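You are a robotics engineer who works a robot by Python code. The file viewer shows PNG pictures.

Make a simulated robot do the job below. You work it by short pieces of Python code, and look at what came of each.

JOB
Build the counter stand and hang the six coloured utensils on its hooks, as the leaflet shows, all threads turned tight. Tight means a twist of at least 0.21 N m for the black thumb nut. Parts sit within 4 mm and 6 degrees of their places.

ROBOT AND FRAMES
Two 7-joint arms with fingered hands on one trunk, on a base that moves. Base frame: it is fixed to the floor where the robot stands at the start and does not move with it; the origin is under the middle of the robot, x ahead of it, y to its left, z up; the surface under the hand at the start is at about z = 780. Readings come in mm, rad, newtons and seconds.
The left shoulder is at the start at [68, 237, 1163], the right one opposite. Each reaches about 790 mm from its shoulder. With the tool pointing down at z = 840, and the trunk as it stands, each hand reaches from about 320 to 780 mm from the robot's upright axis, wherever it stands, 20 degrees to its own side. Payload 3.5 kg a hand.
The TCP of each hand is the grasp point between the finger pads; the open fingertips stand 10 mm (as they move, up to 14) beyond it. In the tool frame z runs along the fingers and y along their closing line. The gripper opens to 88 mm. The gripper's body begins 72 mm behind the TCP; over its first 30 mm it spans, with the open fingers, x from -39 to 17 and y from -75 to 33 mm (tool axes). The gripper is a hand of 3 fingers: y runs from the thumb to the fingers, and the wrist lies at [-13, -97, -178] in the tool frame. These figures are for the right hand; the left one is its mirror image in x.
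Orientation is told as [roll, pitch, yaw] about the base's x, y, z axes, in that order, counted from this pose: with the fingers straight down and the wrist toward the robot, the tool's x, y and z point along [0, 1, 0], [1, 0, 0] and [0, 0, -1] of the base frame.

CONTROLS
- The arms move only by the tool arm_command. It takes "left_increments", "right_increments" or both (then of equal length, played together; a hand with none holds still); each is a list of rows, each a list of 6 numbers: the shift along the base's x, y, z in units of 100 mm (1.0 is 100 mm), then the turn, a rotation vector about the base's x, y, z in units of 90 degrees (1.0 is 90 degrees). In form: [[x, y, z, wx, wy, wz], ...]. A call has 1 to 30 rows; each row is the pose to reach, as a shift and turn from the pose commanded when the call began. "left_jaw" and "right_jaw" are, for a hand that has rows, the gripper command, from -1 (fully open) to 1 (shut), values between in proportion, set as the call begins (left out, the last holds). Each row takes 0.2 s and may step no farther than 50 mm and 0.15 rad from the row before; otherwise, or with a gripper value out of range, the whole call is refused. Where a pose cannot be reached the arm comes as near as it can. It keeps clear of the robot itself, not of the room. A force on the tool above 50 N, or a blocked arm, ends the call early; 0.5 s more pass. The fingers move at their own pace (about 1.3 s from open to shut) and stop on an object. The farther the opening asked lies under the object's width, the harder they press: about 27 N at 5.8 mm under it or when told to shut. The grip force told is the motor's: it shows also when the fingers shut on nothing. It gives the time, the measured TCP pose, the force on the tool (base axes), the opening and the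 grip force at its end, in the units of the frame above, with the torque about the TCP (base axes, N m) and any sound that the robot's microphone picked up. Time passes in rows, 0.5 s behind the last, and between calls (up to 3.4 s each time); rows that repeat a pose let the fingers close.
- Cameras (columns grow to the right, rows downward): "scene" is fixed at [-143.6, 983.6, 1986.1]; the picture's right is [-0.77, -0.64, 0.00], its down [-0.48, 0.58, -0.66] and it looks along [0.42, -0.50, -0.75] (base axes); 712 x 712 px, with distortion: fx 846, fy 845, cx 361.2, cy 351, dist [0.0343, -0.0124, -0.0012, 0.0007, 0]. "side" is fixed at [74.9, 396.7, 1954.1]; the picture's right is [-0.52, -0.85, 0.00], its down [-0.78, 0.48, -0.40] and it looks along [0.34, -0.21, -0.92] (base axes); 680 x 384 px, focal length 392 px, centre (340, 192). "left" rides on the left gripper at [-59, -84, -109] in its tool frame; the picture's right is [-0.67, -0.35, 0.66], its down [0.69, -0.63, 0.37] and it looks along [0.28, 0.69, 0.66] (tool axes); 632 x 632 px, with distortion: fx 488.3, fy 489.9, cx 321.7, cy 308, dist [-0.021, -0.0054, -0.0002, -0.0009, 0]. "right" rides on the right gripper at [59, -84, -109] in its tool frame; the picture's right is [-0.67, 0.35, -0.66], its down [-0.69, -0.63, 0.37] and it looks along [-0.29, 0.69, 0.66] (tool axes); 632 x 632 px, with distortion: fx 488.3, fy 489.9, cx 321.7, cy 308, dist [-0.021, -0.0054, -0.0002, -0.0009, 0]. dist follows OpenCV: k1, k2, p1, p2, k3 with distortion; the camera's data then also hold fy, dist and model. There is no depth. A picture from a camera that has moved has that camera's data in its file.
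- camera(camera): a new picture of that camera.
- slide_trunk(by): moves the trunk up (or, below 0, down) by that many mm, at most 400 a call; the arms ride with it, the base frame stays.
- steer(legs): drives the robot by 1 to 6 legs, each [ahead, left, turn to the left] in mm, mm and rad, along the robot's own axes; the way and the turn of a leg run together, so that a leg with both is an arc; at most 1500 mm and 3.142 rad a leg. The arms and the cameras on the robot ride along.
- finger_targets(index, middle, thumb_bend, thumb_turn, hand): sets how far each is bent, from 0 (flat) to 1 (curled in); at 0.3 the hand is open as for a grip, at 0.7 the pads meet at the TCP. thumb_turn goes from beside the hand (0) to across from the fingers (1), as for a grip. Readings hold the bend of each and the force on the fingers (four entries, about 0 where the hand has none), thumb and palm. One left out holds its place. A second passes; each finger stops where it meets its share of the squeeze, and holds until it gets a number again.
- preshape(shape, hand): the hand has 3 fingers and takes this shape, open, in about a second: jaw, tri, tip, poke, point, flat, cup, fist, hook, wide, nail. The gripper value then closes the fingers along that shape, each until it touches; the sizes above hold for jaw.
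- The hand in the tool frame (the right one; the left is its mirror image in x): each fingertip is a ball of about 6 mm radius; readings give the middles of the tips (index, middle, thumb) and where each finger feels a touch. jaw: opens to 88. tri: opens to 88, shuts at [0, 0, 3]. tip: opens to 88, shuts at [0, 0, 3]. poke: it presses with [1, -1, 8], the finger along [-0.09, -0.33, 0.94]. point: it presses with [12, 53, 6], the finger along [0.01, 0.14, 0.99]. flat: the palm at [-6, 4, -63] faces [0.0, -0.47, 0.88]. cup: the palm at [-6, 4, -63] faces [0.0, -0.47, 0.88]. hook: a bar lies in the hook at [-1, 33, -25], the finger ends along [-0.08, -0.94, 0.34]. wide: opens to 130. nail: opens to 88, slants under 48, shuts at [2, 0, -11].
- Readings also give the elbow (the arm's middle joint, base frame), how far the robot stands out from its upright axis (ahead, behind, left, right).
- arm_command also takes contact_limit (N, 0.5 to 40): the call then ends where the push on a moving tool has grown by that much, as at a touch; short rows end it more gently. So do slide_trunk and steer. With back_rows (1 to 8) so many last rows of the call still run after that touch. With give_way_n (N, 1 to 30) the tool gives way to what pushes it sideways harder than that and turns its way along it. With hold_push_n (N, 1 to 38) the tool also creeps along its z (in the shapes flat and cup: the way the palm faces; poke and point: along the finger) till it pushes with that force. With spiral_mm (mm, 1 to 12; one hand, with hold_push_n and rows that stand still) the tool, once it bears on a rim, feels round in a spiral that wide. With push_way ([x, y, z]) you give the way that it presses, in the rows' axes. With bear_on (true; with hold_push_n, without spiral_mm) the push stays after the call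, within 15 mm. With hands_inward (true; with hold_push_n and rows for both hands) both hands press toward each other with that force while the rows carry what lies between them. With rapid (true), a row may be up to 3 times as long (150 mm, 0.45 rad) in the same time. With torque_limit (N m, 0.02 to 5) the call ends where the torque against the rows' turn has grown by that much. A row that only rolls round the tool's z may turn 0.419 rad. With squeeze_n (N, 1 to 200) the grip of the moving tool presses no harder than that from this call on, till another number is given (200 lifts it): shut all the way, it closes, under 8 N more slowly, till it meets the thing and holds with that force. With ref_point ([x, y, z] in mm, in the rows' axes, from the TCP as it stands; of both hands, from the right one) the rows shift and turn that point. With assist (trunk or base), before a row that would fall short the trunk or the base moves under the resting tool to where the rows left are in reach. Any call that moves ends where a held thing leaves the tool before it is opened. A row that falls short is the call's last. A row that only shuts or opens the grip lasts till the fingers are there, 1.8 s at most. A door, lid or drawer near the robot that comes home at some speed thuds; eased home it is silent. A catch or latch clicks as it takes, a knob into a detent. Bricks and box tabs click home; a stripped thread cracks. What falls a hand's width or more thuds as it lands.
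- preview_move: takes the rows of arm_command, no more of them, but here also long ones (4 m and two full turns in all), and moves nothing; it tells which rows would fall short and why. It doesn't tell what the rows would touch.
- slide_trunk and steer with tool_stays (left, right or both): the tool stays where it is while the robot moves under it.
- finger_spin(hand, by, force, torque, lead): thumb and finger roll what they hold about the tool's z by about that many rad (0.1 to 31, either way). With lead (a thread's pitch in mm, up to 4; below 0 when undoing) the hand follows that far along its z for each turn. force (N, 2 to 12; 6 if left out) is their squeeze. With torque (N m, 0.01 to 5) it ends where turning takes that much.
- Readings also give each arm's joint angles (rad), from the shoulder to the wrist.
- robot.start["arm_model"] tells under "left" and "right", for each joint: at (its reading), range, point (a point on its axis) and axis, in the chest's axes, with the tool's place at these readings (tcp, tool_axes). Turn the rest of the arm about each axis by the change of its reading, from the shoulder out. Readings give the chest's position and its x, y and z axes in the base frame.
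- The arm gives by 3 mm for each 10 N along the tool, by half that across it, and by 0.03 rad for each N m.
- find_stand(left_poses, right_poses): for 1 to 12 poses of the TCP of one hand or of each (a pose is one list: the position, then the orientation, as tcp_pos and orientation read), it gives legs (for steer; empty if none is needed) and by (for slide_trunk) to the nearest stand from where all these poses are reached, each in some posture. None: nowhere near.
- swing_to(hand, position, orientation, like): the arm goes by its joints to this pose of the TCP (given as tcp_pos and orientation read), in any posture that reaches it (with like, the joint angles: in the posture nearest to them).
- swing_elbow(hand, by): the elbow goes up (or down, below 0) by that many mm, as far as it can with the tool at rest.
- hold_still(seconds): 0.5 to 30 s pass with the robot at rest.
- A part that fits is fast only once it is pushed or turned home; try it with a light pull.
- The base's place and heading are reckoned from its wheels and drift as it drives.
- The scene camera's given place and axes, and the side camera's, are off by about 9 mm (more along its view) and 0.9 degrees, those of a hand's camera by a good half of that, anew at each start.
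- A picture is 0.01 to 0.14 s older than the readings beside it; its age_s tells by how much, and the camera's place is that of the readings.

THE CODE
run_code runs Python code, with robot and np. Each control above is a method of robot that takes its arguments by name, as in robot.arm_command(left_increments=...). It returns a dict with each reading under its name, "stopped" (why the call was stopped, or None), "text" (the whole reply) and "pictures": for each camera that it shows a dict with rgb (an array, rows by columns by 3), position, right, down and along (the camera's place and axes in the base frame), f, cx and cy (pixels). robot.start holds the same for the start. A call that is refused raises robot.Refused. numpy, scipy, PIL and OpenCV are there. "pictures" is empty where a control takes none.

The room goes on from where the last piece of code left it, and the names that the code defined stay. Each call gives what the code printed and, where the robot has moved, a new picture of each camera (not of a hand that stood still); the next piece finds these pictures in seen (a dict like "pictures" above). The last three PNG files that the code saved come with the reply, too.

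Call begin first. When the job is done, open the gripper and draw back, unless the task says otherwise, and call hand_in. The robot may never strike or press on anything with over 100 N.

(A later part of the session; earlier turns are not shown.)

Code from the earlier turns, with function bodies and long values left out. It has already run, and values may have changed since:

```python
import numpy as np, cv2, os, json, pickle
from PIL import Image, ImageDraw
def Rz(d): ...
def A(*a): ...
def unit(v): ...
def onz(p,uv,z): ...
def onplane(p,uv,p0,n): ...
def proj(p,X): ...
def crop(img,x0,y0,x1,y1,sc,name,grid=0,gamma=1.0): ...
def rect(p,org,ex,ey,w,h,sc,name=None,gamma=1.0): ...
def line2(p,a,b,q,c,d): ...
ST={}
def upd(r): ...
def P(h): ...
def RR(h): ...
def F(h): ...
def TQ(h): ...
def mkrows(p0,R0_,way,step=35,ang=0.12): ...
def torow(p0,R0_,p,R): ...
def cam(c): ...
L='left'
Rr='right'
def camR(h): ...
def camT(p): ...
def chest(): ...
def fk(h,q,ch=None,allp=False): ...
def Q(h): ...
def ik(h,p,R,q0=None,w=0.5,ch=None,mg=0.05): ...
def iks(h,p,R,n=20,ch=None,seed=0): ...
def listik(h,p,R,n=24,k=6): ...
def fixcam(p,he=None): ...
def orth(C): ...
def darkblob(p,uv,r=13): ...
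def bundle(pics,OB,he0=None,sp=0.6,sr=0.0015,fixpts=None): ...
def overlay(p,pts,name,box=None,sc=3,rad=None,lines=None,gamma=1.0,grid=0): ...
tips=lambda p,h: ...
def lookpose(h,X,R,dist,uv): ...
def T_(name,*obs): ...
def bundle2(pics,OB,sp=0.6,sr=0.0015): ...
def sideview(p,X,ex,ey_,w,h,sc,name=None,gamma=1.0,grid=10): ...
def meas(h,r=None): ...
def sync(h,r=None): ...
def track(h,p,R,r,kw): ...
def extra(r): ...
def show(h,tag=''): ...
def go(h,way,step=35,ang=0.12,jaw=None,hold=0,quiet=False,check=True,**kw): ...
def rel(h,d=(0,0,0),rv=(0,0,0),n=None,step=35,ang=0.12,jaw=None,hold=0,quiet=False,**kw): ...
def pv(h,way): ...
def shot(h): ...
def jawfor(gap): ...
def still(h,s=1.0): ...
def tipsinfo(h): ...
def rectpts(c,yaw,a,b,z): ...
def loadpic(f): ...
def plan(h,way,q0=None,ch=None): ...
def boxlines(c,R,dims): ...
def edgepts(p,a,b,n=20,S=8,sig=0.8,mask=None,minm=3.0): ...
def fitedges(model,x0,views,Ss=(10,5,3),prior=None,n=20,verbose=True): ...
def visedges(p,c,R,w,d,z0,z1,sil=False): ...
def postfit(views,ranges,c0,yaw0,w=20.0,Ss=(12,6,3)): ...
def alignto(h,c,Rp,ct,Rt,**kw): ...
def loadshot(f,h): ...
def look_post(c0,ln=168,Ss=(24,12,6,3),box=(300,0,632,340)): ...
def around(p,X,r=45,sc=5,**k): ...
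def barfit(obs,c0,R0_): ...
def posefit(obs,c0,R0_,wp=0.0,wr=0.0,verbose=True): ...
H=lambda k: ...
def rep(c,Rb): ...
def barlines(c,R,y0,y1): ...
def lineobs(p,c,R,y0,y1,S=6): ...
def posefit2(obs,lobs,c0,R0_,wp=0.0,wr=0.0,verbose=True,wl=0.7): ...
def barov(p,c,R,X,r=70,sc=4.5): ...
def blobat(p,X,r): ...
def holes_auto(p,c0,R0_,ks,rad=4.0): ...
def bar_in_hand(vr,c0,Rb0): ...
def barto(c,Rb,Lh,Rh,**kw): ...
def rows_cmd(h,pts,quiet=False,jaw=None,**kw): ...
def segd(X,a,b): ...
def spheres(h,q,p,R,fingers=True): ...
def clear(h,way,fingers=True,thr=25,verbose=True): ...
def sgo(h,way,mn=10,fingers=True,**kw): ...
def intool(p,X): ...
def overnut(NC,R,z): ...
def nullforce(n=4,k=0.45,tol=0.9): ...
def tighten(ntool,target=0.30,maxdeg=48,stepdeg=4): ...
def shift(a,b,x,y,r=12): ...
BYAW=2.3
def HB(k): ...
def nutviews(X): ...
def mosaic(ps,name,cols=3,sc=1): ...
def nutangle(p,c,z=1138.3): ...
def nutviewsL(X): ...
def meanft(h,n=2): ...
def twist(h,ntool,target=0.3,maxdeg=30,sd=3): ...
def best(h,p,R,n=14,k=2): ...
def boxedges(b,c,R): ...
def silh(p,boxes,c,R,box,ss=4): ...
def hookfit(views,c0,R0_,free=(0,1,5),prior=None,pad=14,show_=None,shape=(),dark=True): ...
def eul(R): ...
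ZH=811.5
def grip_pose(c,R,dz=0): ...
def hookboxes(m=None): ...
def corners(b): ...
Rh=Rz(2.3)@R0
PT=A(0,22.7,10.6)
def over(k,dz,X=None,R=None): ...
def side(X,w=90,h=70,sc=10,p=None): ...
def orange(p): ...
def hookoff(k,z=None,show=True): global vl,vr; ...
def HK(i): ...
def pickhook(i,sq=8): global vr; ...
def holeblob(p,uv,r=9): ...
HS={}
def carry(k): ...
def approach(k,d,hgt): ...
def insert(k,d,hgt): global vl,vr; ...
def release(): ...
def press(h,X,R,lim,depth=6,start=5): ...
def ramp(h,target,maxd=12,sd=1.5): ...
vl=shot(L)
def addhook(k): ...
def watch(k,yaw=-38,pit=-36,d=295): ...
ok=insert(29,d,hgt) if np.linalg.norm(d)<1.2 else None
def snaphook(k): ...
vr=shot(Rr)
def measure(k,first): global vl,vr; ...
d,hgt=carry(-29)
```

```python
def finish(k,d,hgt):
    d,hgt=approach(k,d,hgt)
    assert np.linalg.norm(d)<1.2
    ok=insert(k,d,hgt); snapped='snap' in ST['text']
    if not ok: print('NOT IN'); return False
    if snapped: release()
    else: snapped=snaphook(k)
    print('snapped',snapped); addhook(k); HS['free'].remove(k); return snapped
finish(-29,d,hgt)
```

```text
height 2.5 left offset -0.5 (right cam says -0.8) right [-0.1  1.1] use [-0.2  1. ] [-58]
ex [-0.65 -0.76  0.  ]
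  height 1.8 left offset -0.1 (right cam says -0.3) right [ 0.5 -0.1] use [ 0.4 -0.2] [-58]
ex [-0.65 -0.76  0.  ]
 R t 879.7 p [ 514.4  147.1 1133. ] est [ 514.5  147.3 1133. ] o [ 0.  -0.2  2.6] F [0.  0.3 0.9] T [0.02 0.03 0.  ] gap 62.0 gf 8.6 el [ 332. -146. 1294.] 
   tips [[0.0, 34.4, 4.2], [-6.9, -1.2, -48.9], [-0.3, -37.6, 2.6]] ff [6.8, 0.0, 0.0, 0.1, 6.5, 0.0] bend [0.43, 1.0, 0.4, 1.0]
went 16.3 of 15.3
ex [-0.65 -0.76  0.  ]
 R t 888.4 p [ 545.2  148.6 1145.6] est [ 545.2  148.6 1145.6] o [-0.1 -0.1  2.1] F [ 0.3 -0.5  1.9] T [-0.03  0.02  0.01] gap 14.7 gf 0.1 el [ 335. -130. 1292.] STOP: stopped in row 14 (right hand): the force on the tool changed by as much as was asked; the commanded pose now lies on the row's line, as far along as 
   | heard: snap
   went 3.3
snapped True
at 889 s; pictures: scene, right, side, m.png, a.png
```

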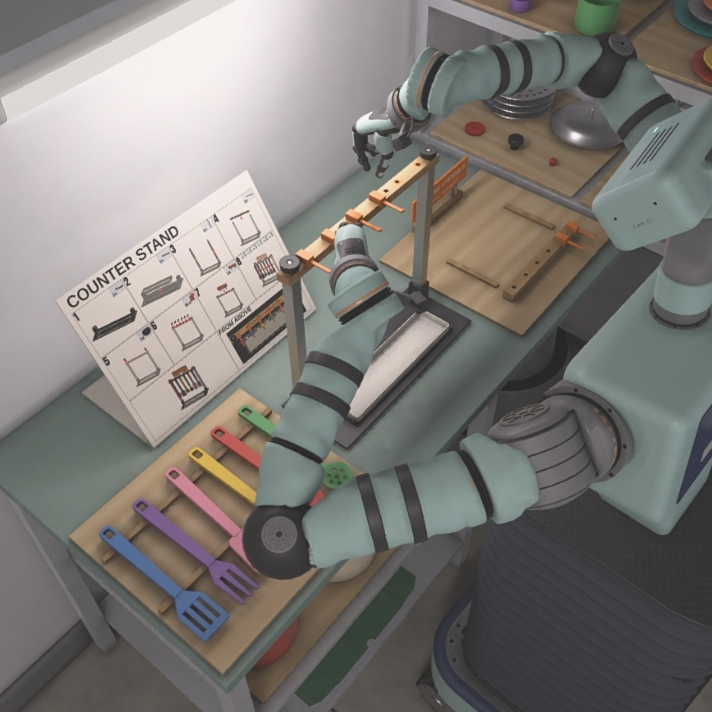

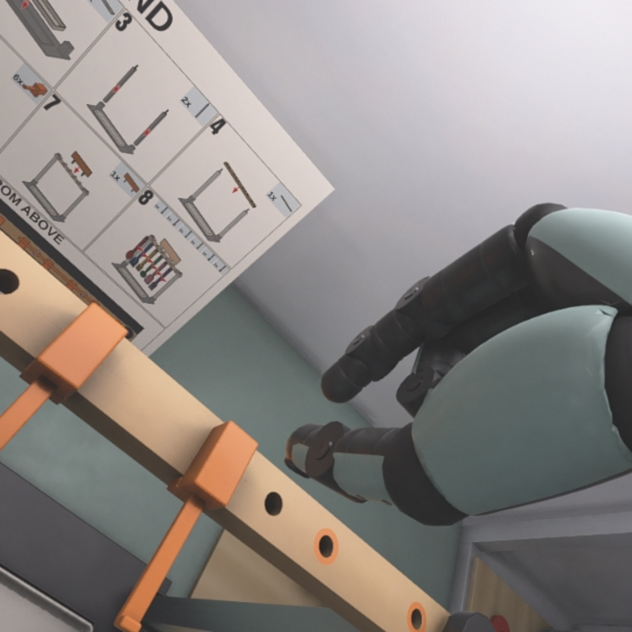

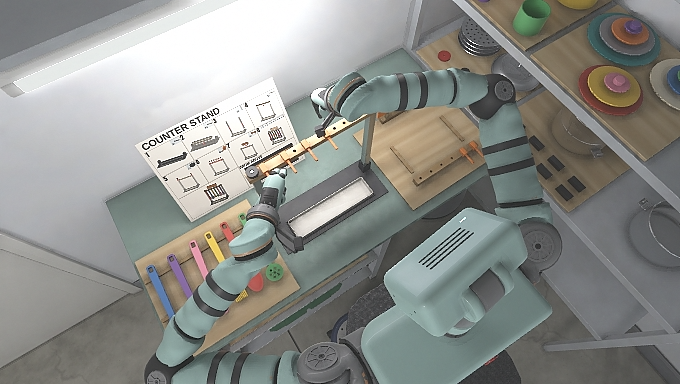

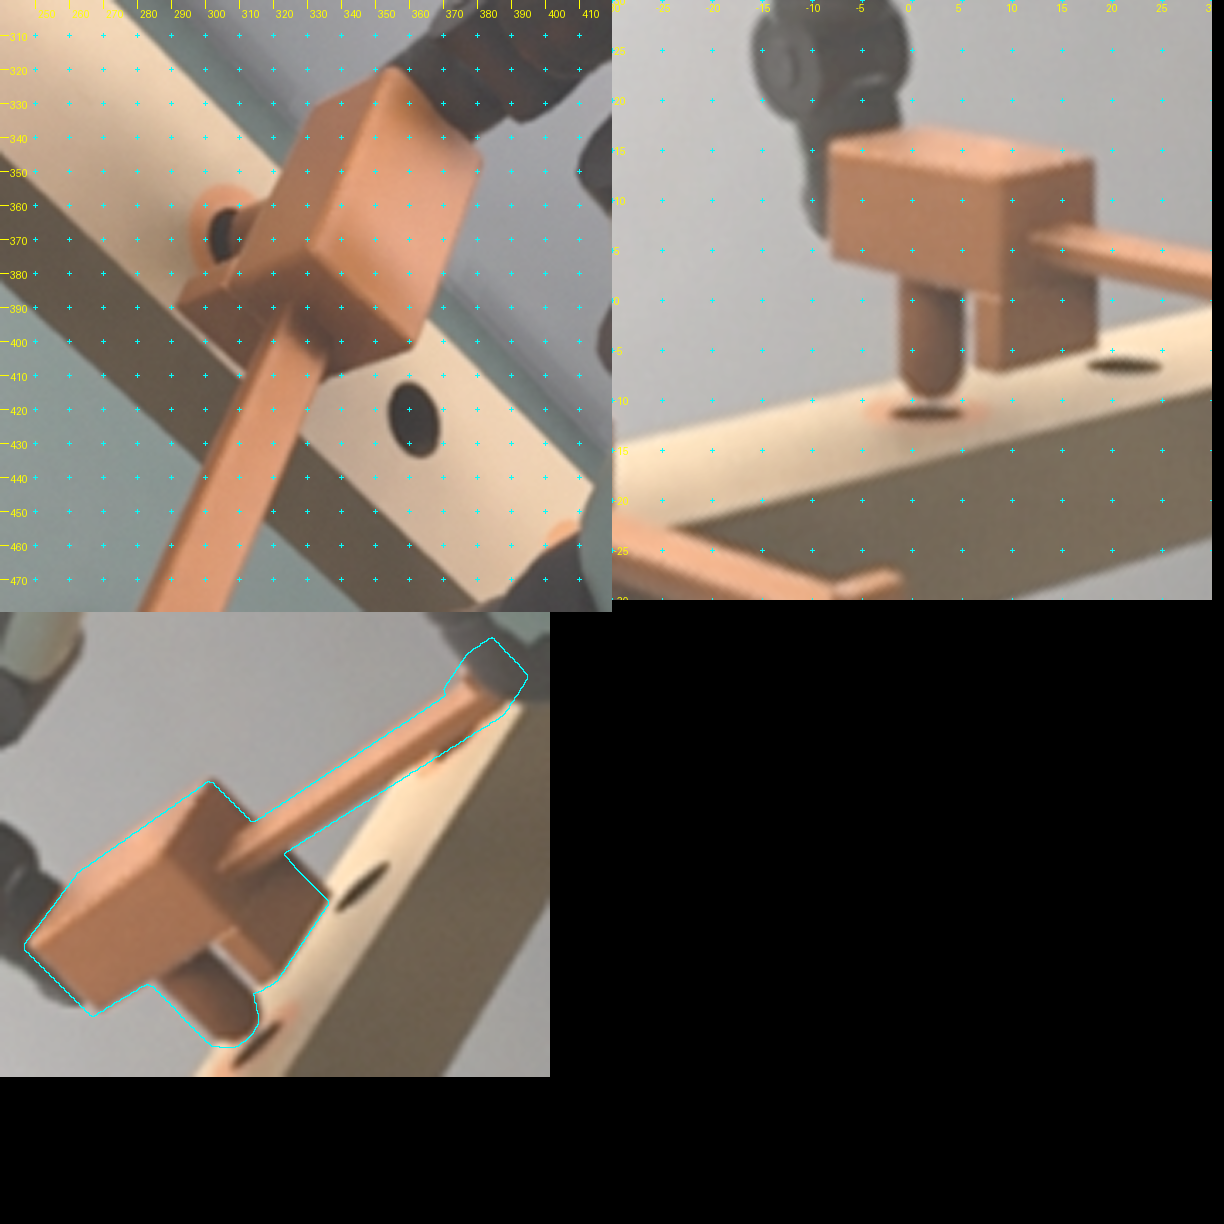

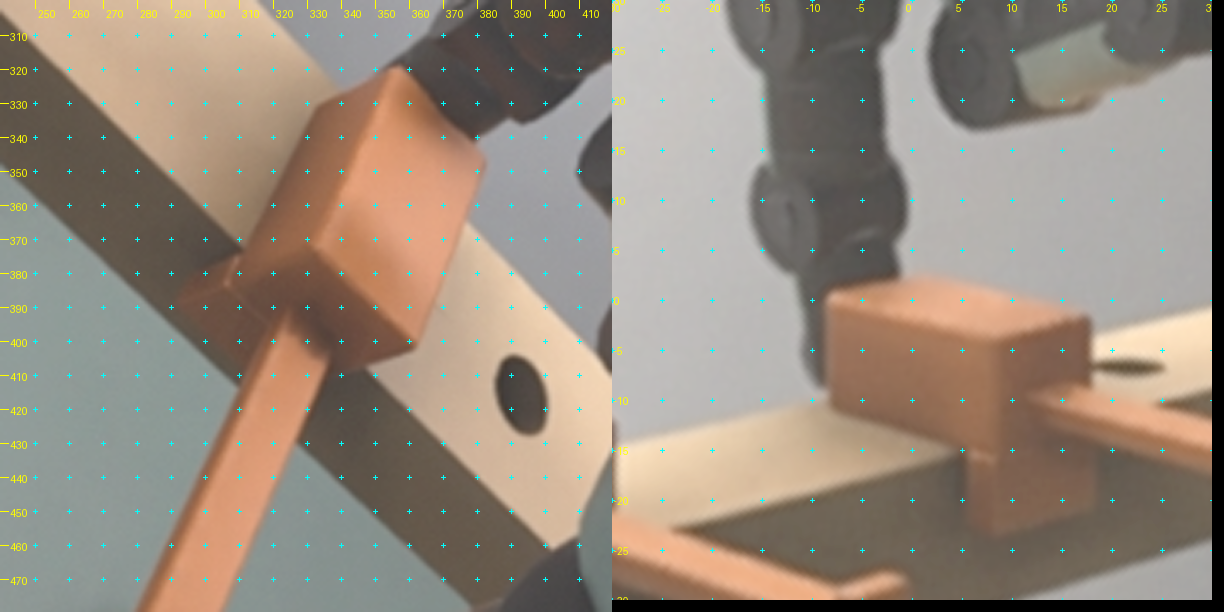

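```python
def HK(i): return A(408.8,-122.2,ZH)+A(1.85,-43.75,0)*i
pickhook(4); Image.open('m.png').save('b.png')
watch(-87)
d,hgt=carry(-87)
```

```text
clear right {'shelf': (24, 'uarm', [393.0, -298.0, 851.0])}
hook [ 415.7 -298.2  811.5] [0.  0.  2.5] 43
  in tool [-3.3 21.6  9.4] [0.  0.  2.5] 79
  arm tip x in tool -3.2
  now [-0.  22.2  9.2] 0.1
 R t 900.1 p [ 395.6 -298.4  820. ] est [ 394.3 -300.4  820.7] o [ 0.1 -0.1  2.6] F [ 0.3  0.7 -0.4] T [-0.02 -0.02 -0.01] gap 60.8 gf 8.5 el [ 106. -352. 1211.] 
   tips [[1.6, 34.9, 3.3], [-6.4, -1.9, -49.2], [0.3, -37.5, 3.2]] ff [7.2, 0.0, 0.0, 0.0, 7.1, 0.1] bend [0.44, 1.0, 0.4, 1.0]
   [[-0.4, 29.8, 4.1], None, [0.3, -34.1, 3.1]]
   tips [[0.3, 33.6, 4.4], [-7.6, -2.4, -50.3], [-0.9, -37.5, 3.0]] ff [7.1, 0.0, 0.1, 0.0, 7.1, 0.1] bend [0.44, 1.0, 0.41, 1.0]
[ 459.941  240.553 1160.698]
 L t 903.6 p [ 460.2  241.1 1157.7] est [ 460.   240.7 1159.9] o [  0.1 -35.9 -37.8] F [ 0.  -0.3  0. ] T [-0.01  0.02 -0.01] gap 20.5 gf 0.1 el [ 284.  618. 1127.] 
   clear right {'bar': (24, 'tip', [519.0, 89.0, 1165.0]), 'shelf': (23, 'uarm', [398.0, -278.0, 876.0])}
   tips [[0.3, 33.6, 4.4], [-7.6, -2.4, -50.3], [-0.9, -37.5, 3.0]] ff [6.9, 0.1, 0.0, 0.1, 6.8, 0.0] bend [0.44, 1.0, 0.4, 1.0]
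  left hole px [476.9 233.7] 27
  hook in tool [-1.4 23.9 10.4] [-0.  -0.1  2.2]
  height 18.2 left offset 2.7 (right cam says 2.4) right [-2.5 -1.1] use [-2.6 -1.2] [-87]
ex [-0.65 -0.76  0.  ]
at 909 s; pictures: scene, right, left, side, b.png, m.png
```

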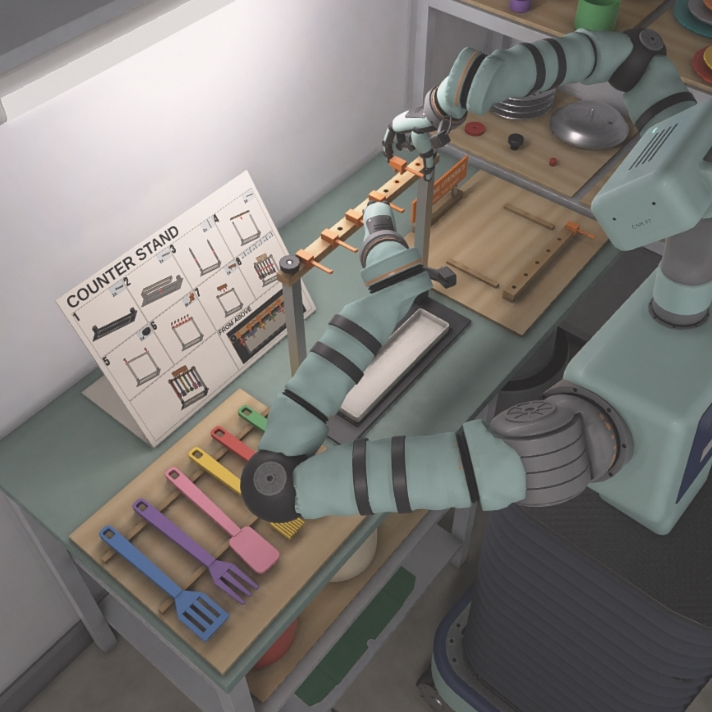

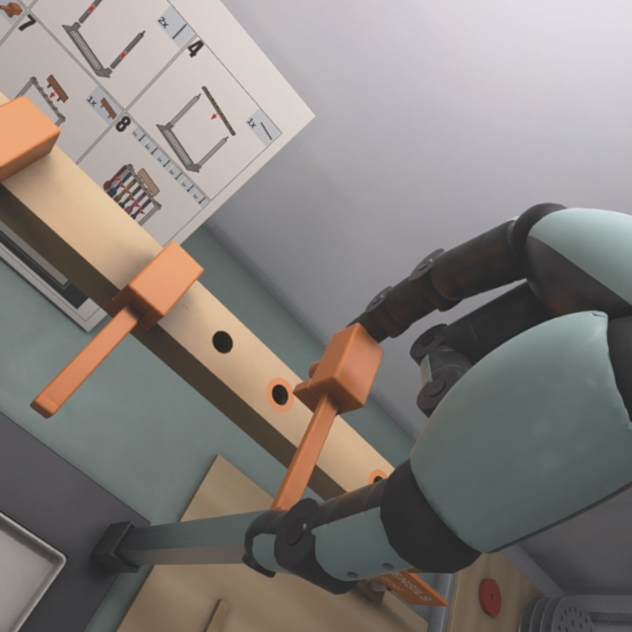

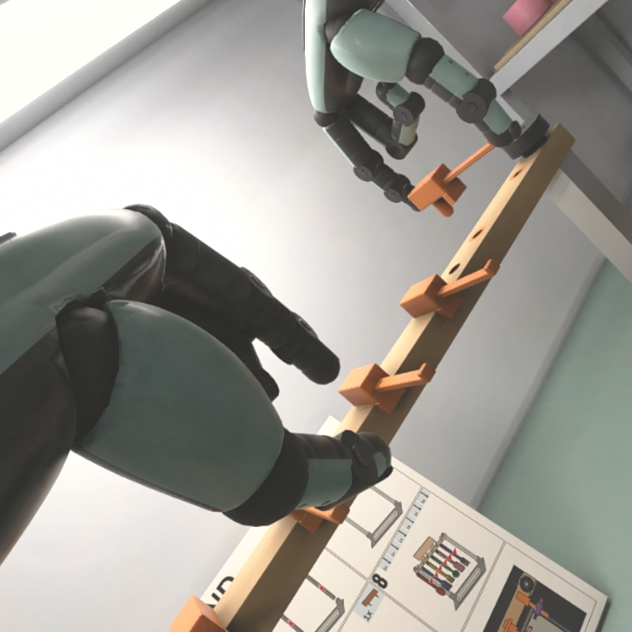

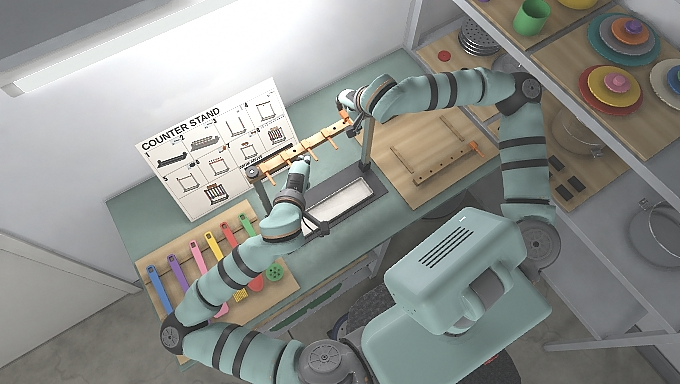

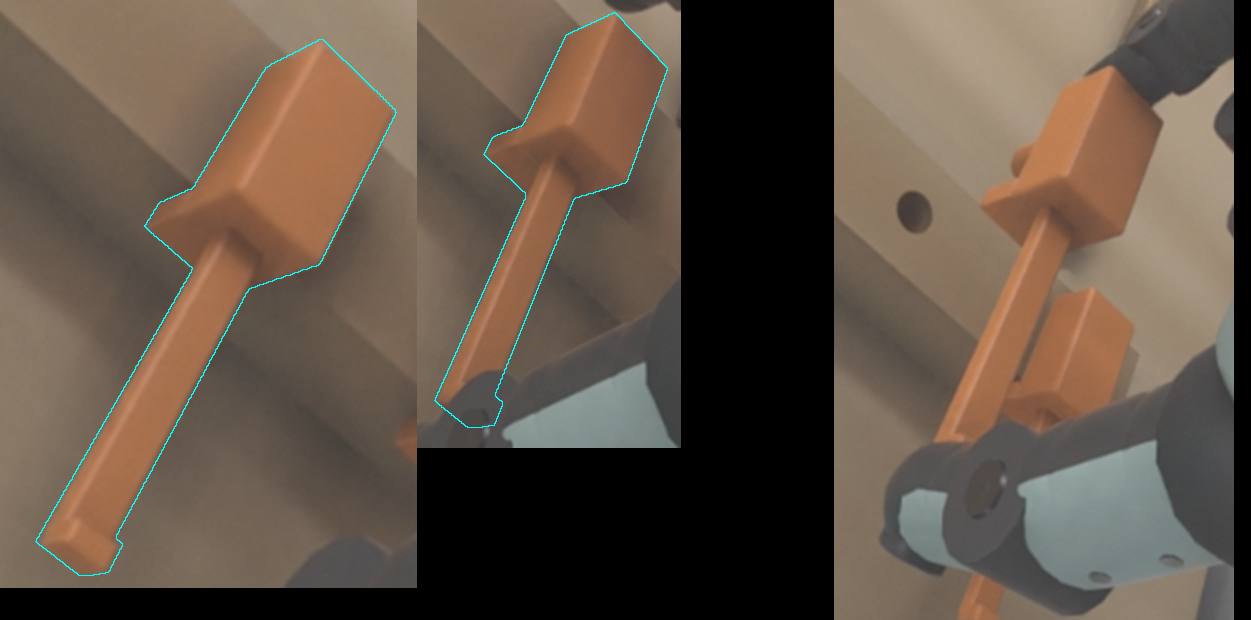

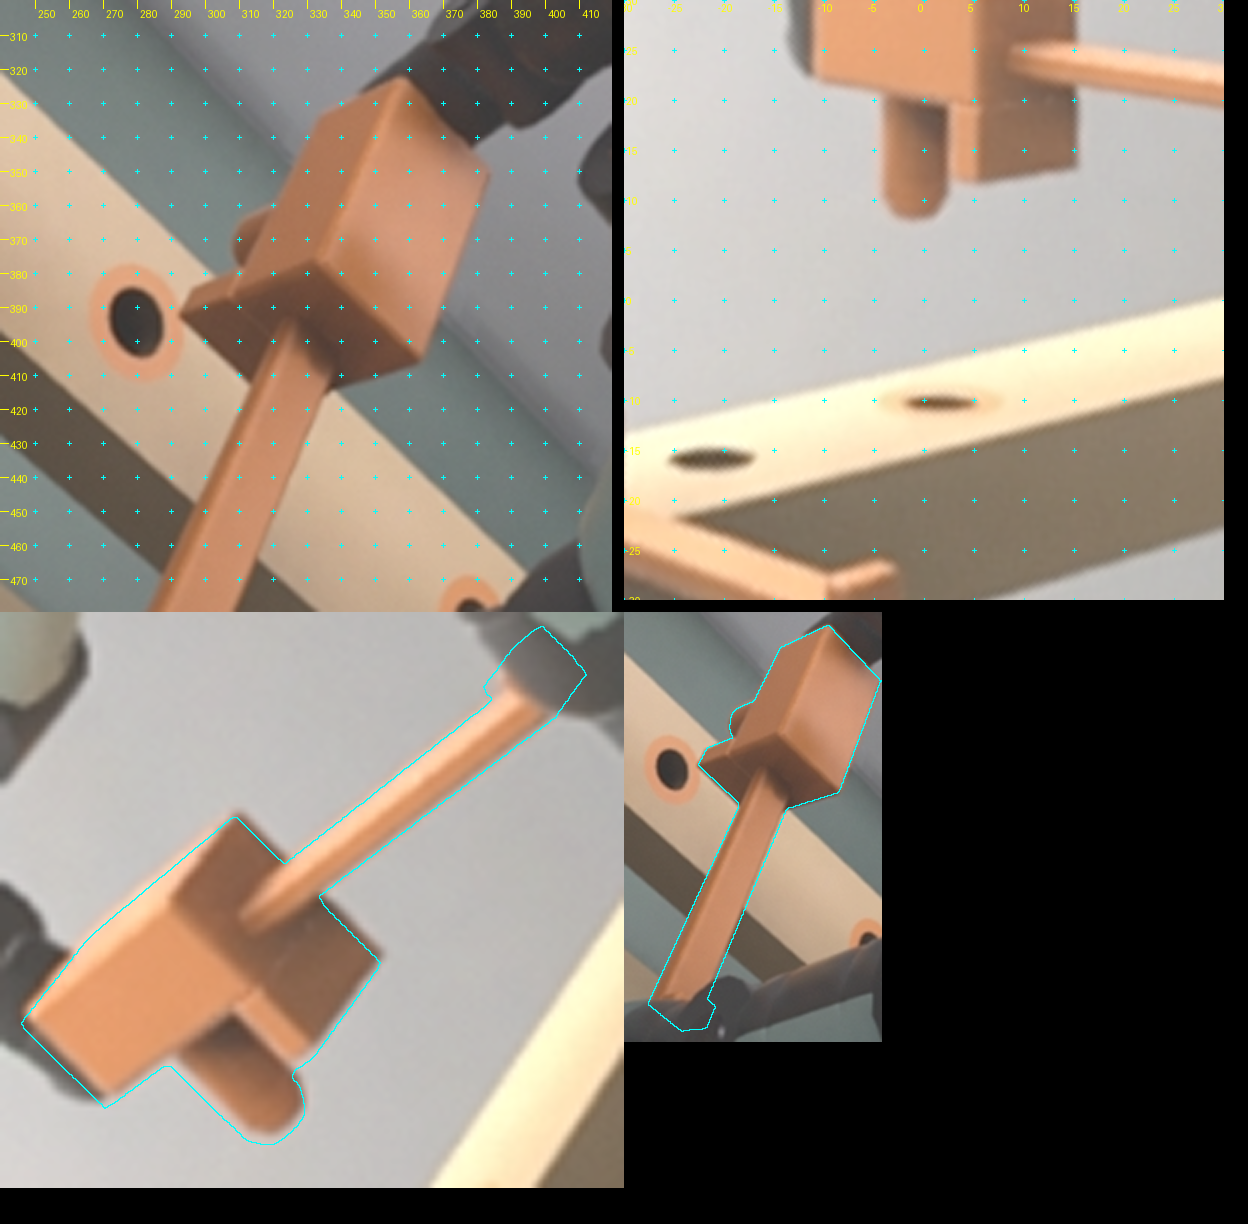

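```python
assert finish(-87,d,hgt)
way=[(A(455,40,1180),Rh),(A(440,-70,1000),Rh),(A(400,-300,875),Rh),grip_pose(HK(5),Rz(2.4),30),grip_pose(HK(5),Rz(2.4),0)]
plan(Rr,way); print(clear(Rr,way,thr=30))
```

```text
height 2.7 left offset -2.4 (right cam says -2.4) right [2.  1.4] use [2.  1.4] [-58]
ex [-0.65 -0.76  0.  ]
  height 2.5 left offset -0.3 (right cam says -0.3) right [ 0.5 -0. ] use [ 0.5 -0. ] [-58]
ex [-0.65 -0.76  0.  ]
 R t 916.3 p [ 520.6   90.  1132.3] est [ 520.6   90.  1132.3] o [-0.2 -0.1  2.2] F [-0.1 -0.1  2. ] T [-0.01 -0.03  0.  ] gap 60.1 gf 8.0 el [ 315. -190. 1284.] STOP: stopped in row 17 (right hand): the force on the tool changed by as much as was asked; the commanded pose now lies on the row's line, as far along as 
   tips [[0.3, 33.6, 4.4], [-7.6, -2.4, -50.3], [-0.1, -37.6, 2.2]] ff [8.0, 0.0, 0.0, 0.0, 7.2, 0.0] bend [0.44, 1.0, 0.41, 1.0]
went 16.4 of 16.0
ex [-0.65 -0.76  0.  ]
 R t 925.0 p [ 547.    90.3 1145.4] est [ 547.    90.3 1145.4] o [-0.1  0.   2.2] F [-0.3 -0.4  2.8] T [0.   0.06 0.02] gap 11.3 gf 0.1 el [ 320. -182. 1283.] STOP: stopped in row 15 (right hand): the force on the tool changed by as much as was asked; the commanded pose now lies on the row's line, as far along as 
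   | heard: snap
   went 4.1
snapped True
[ 455.   40. 1180.] [ 1.93  1.24 -1.22  2.09  2.02 -1.78  1.82] err 0.0 el [ 262. -244. 1314.] wr [ 359.   23. 1358.]
[ 440.  -70. 1000.] [ 1.37  1.56 -1.29  2.35  1.37 -1.29  1.63] err 0.0 el [ 190. -322. 1235.] wr [ 344.  -87. 1178.]
[ 400. -300.  875.] [ 0.97  1.87 -1.55  1.95  1.06 -0.28  0.89] err 0.0 el [  93. -347. 1246.] wr [ 304. -317. 1053.]
[ 395. -342.  851.] [ 0.98  1.83 -1.66  1.79  1.46 -0.12  0.38] err 0.2 el [ 100. -348. 1236.] wr [ 299. -358. 1029.]
[ 395. -342.  821.] [ 0.76  1.76 -1.47  1.73  1.19 -0.09  0.61] err 0.2 el [ 107. -351. 1213.] wr [ 299. -359.  999.]
   clear right {'shelf': (3, 'wrist', [395.0, -342.0, 836.0])}
3
at 926 s; pictures: scene, right, side, m.png, a.png
```

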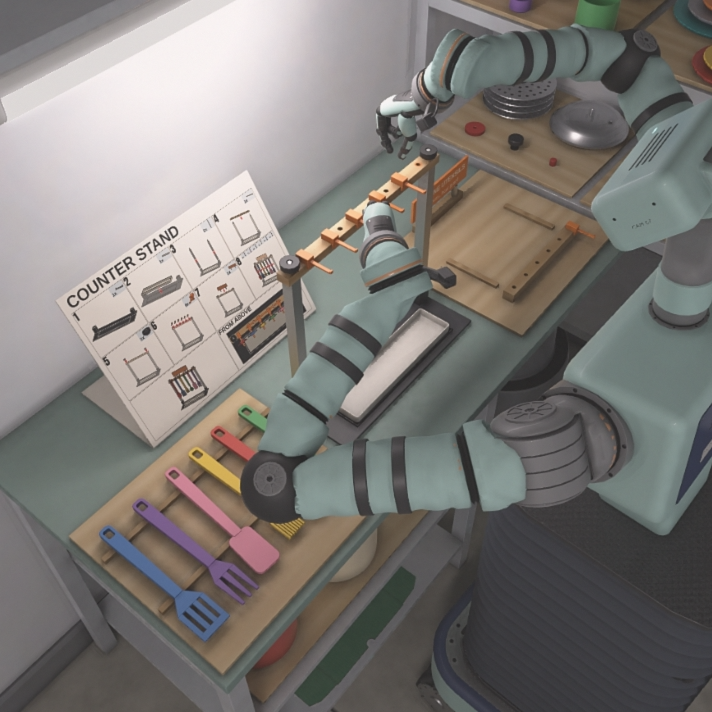

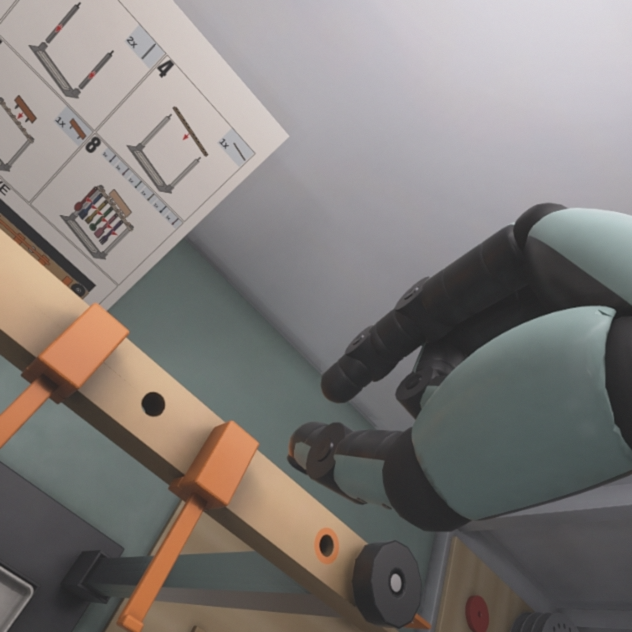

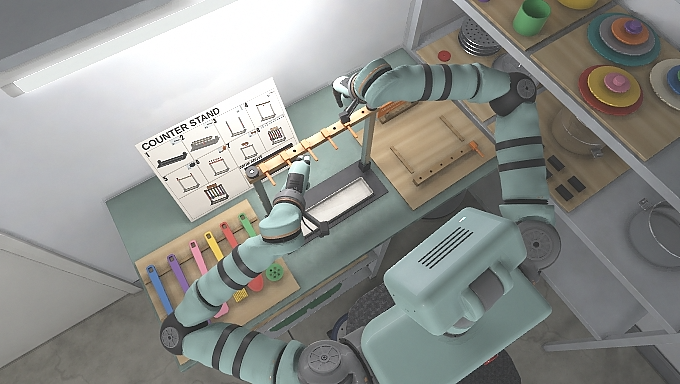

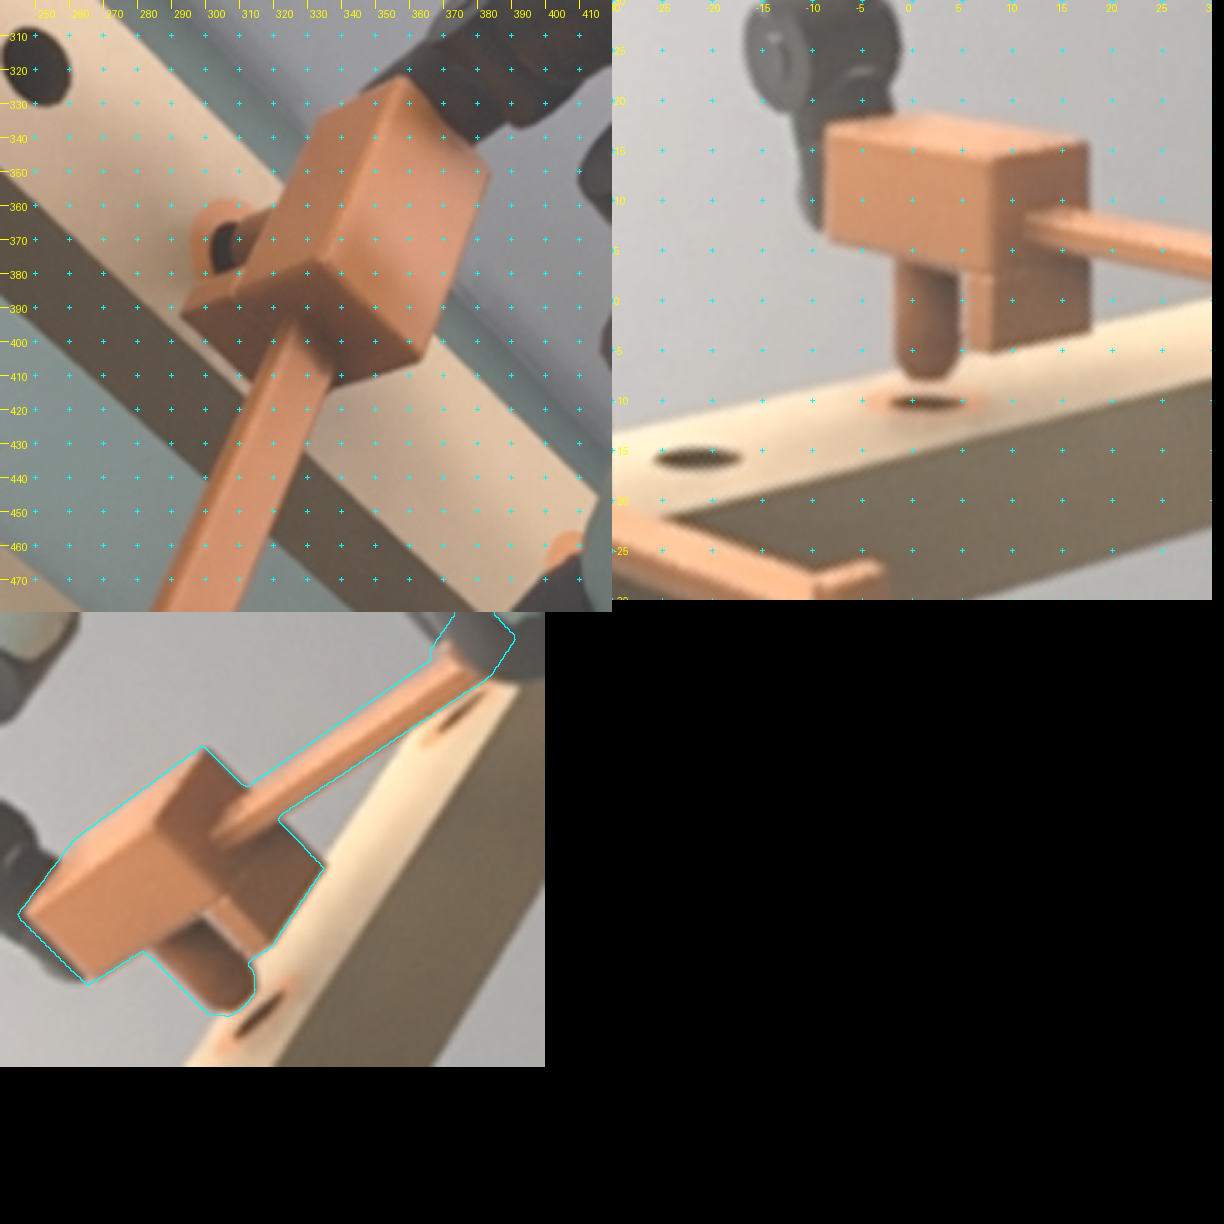

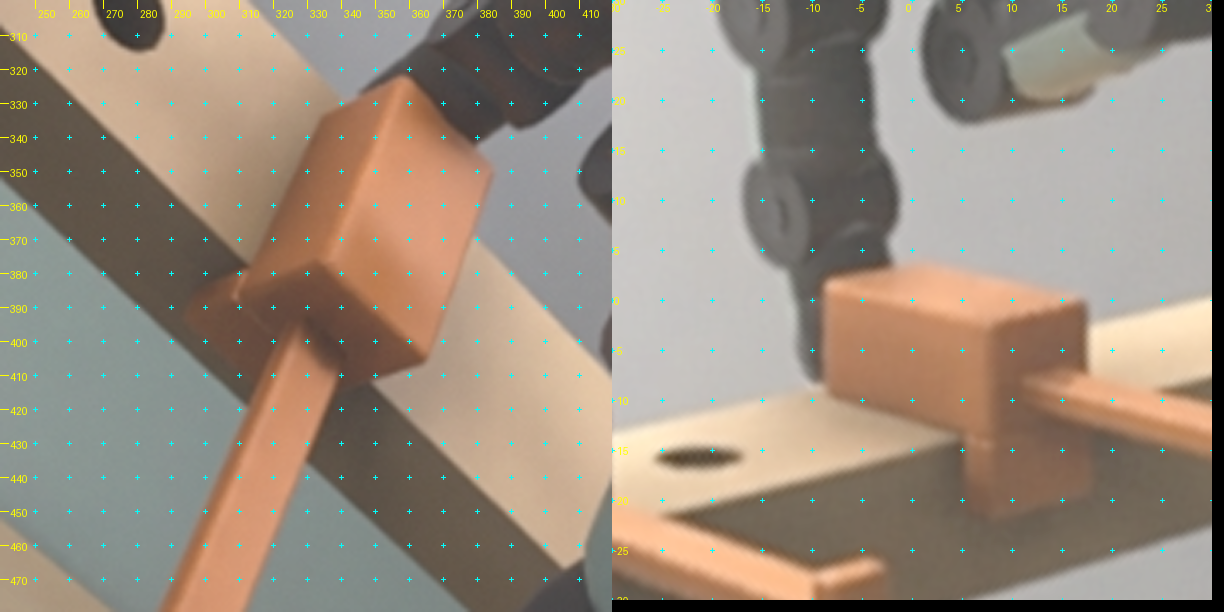

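```python
sgo(Rr,[(A(455,40,1180),Rh),(A(440,-70,1000),Rh),(A(400,-290,875),Rh)],jaw=jawfor(76),mn=0)
pickhook(5); Image.open('m.png').save('b.png')
sgo(Rr,(A(405,-280,880),Rh),mn=-5)
watch(-145)
d,hgt=carry(-145)
```

```text
R t 930.0 p [ 399.1 -291.6  874.3] est [ 399.8 -290.4  874.8] o [0.4 0.2 2.6] F [0.2 0.1 1. ] T [-0.01  0.01 -0.01] gap 75.0 gf 0.0 el [  90. -346. 1245.] 
   clear right {'shelf': (4, 'wrist', [395.0, -342.0, 851.0])}
hook [ 419.1 -341.8  811.5] [0.  0.  2.5] 48
  in tool [ 0.4 23.6 10. ] [0.  0.  2.6] 110
  arm tip x in tool 0.4
 R t 935.6 p [ 395.  -344.2  821.1] est [ 395.6 -343.4  821.3] o [ 0.1 -0.1  2.6] F [ 0.4  0.2 -0.5] T [-0.01  0.    0.01] gap 59.1 gf 8.1 el [ 104. -354. 1216.] 
   tips [[0.1, 34.5, 3.2], [-6.7, -1.8, -48.4], [0.0, -37.6, 2.4]] ff [7.4, 0.1, 0.0, 0.1, 7.4, 0.0] bend [0.43, 1.0, 0.42, 1.0]
   [[0.7, 30.3, 3.2], None, [-0.5, -32.7, 1.7]]
   tips [[0.1, 34.5, 3.2], [-6.7, -1.8, -48.4], [0.0, -37.6, 2.4]] ff [7.4, 0.0, 0.1, 0.0, 7.4, 0.1] bend [0.43, 1.0, 0.42, 1.0]
   clear right {'shelf': (23, 'uarm', [399.0, -322.0, 871.0])}
 R t 938.9 p [ 406.  -278.8  881.2] est [ 405.2 -279.7  880.3] o [0.1 0.  2.2] F [-0.2  0.4  0. ] T [ 0.01 -0.02  0.  ] gap 59.1 gf 8.0 el [  94. -348. 1246.] 
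[ 462.269  182.6   1160.698]
 L t 939.9 p [ 461.3  182.7 1158.7] est [ 462.   182.6 1160.2] o [  0.  -35.7 -37.8] F [ 0.7 -0.2 -0.2] T [-0.01 -0.01  0.  ] gap 20.5 gf 0.1 el [ 326.  564. 1128.] 
   clear right {'postR': (14, 'tip', [506.0, 2.0, 1179.0]), 'shelf': (24, 'uarm', [408.0, -258.0, 890.0])}
   tips [[0.1, 34.5, 3.2], [-6.7, -1.8, -48.4], [0.0, -37.6, 2.4]] ff [7.2, 0.0, 0.0, 0.0, 7.1, 0.0] bend [0.43, 1.0, 0.42, 1.0]
  left hole px [475.  237.1] 22
  hook in tool [ 0.4 23.8 10.6] [-0.  -0.   2.3]
  height 18.3 left offset -0.2 (right cam says -0.2) right [-0.3  0.5] use [-0.3  0.5] [-145]
ex [-0.64 -0.77  0.  ]
at 945 s; pictures: scene, right, left, side, b.png, m.png
```

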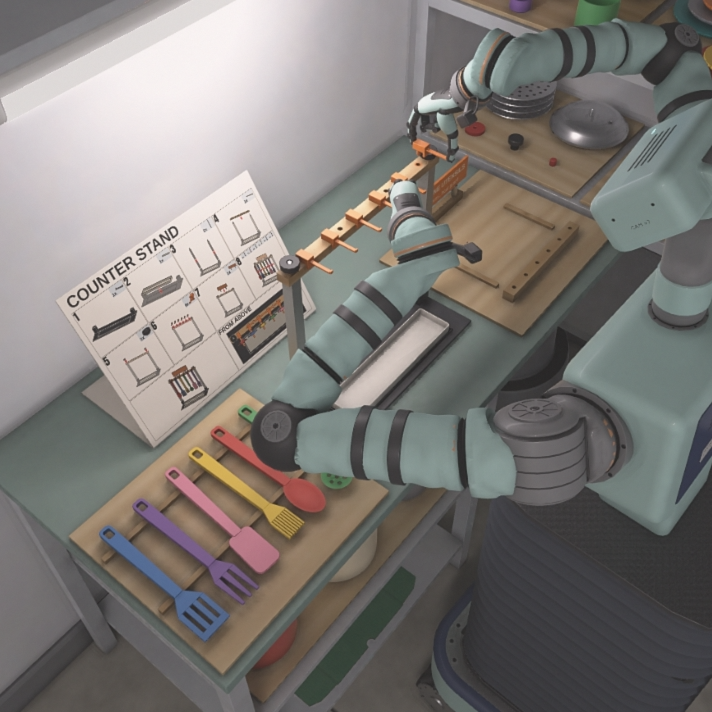

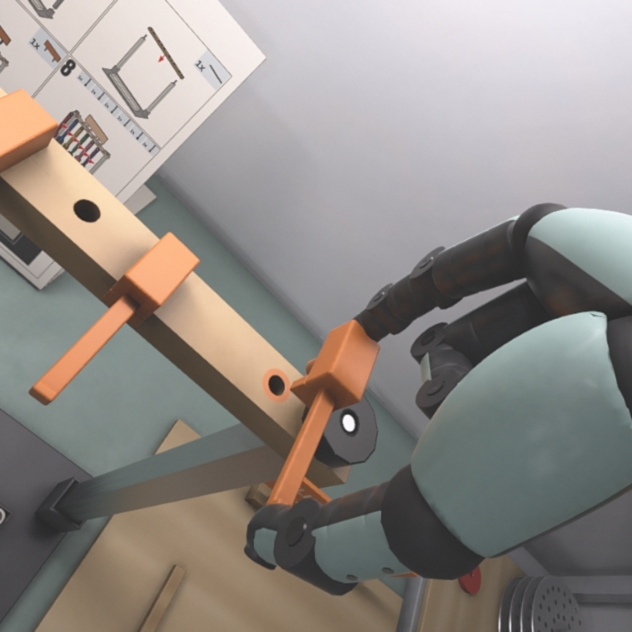

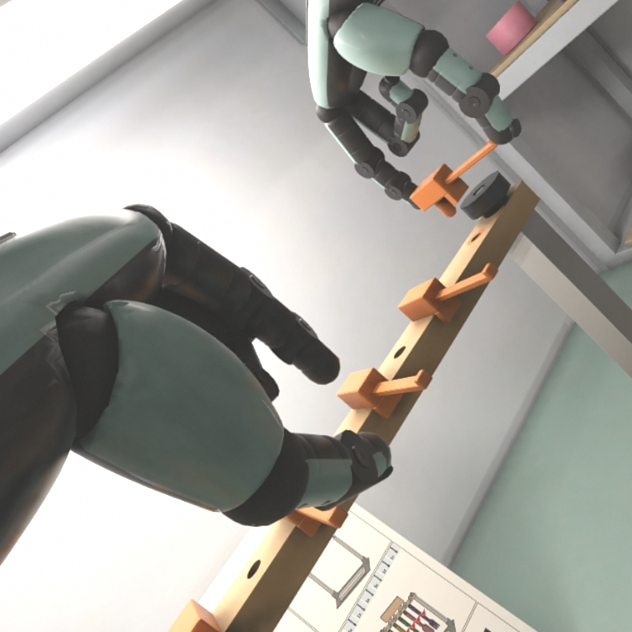

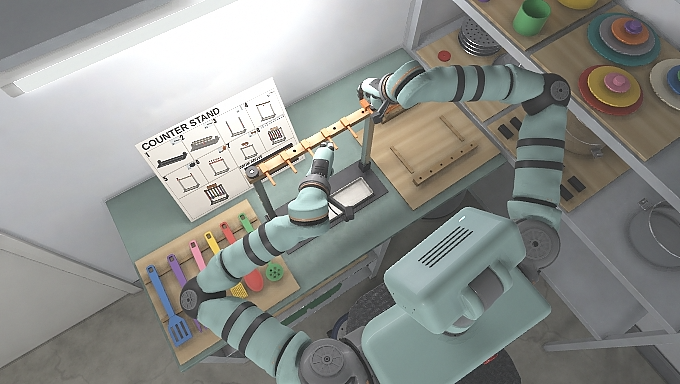

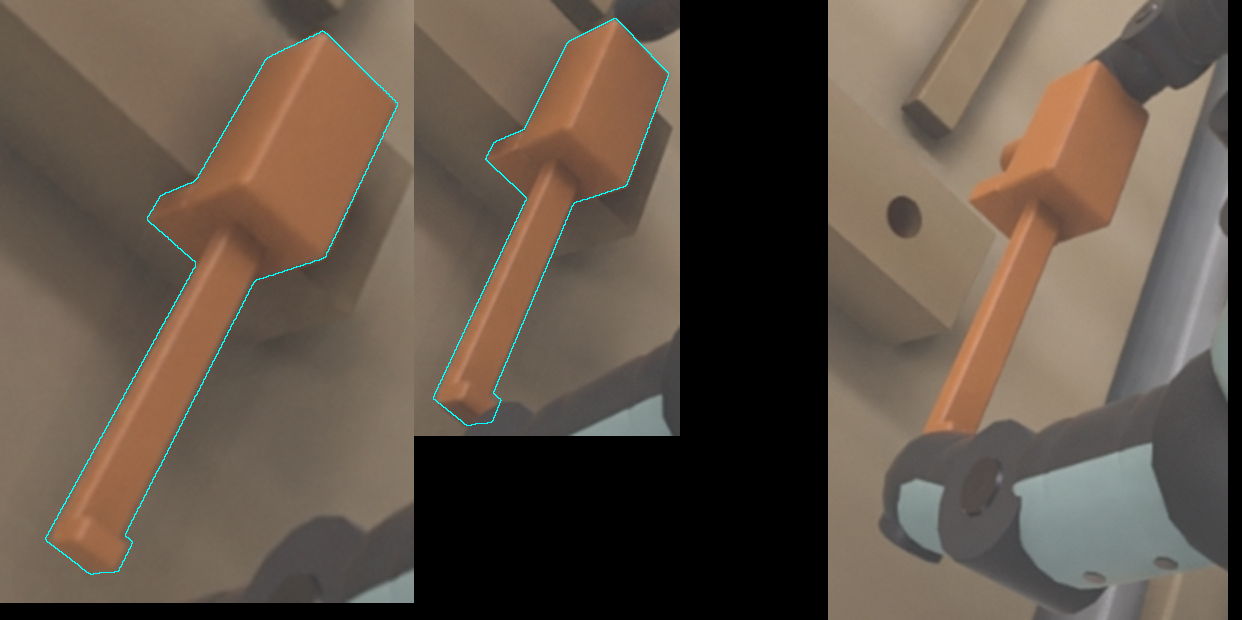

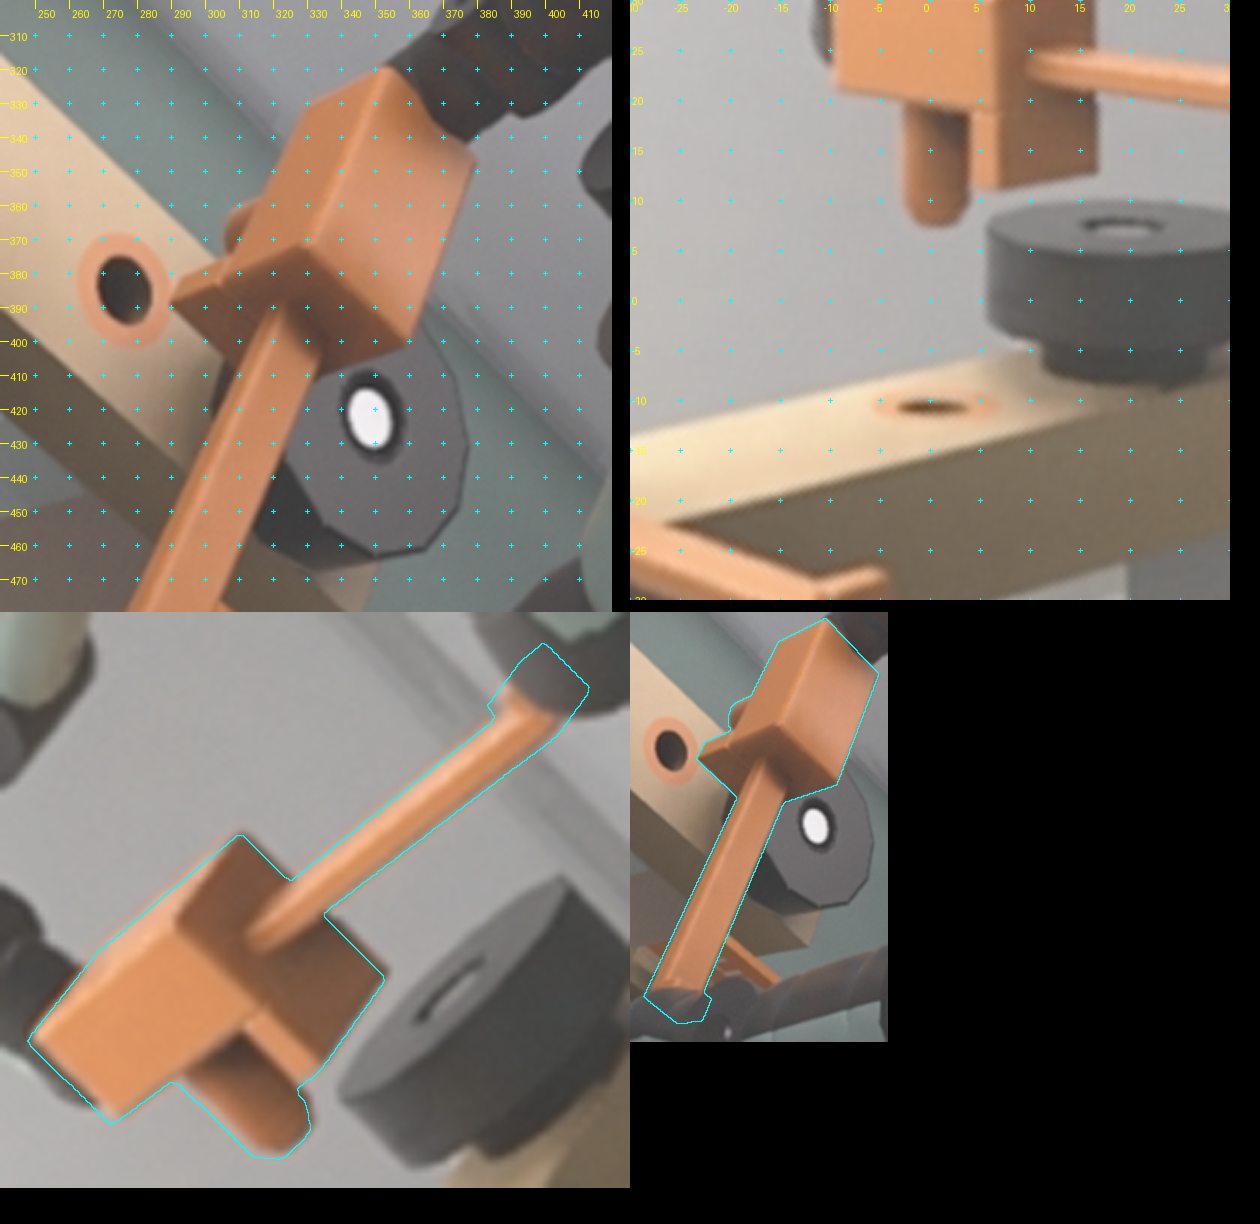

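```python
finish(-145,d,hgt)
```

```text
height 1.3 left offset 0.2 (right cam says 1.2) right [-1.1 -0.6] use [-0.7 -0. ] [-171.8]
ex [-0.64 -0.77  0.  ]
 R t 951.1 p [ 519.3   31.5 1133.1] est [ 519.9   31.8 1133.1] o [0.2 0.  2.2] F [1.  0.3 0.6] T [ 0.02 -0.01 -0.01] gap 59.1 gf 8.1 el [ 285. -235. 1286.] 
   tips [[0.1, 34.5, 3.2], [-6.7, -1.8, -48.4], [0.0, -37.6, 2.4]] ff [7.2, 0.1, 0.1, 0.1, 7.0, 0.0] bend [0.43, 1.0, 0.42, 1.0]
went 15.7 of 14.8
ex [-0.64 -0.77  0.  ]
 R t 959.5 p [ 549.6   32.2 1146.7] est [ 549.6   32.2 1146.7] o [-0.3  0.   2.1] F [ 0.6 -0.1  1.8] T [ 0.02  0.01 -0.01] gap 9.9 gf 0.2 el [ 294. -222. 1289.] STOP: stopped in row 15 (right hand): the force on the tool changed by as much as was asked; the commanded pose now lies on the row's line, as far along as 
   | heard: snap
   went 2.8
snapped True
at 961 s; pictures: scene, right, side, m.png, a.png
```

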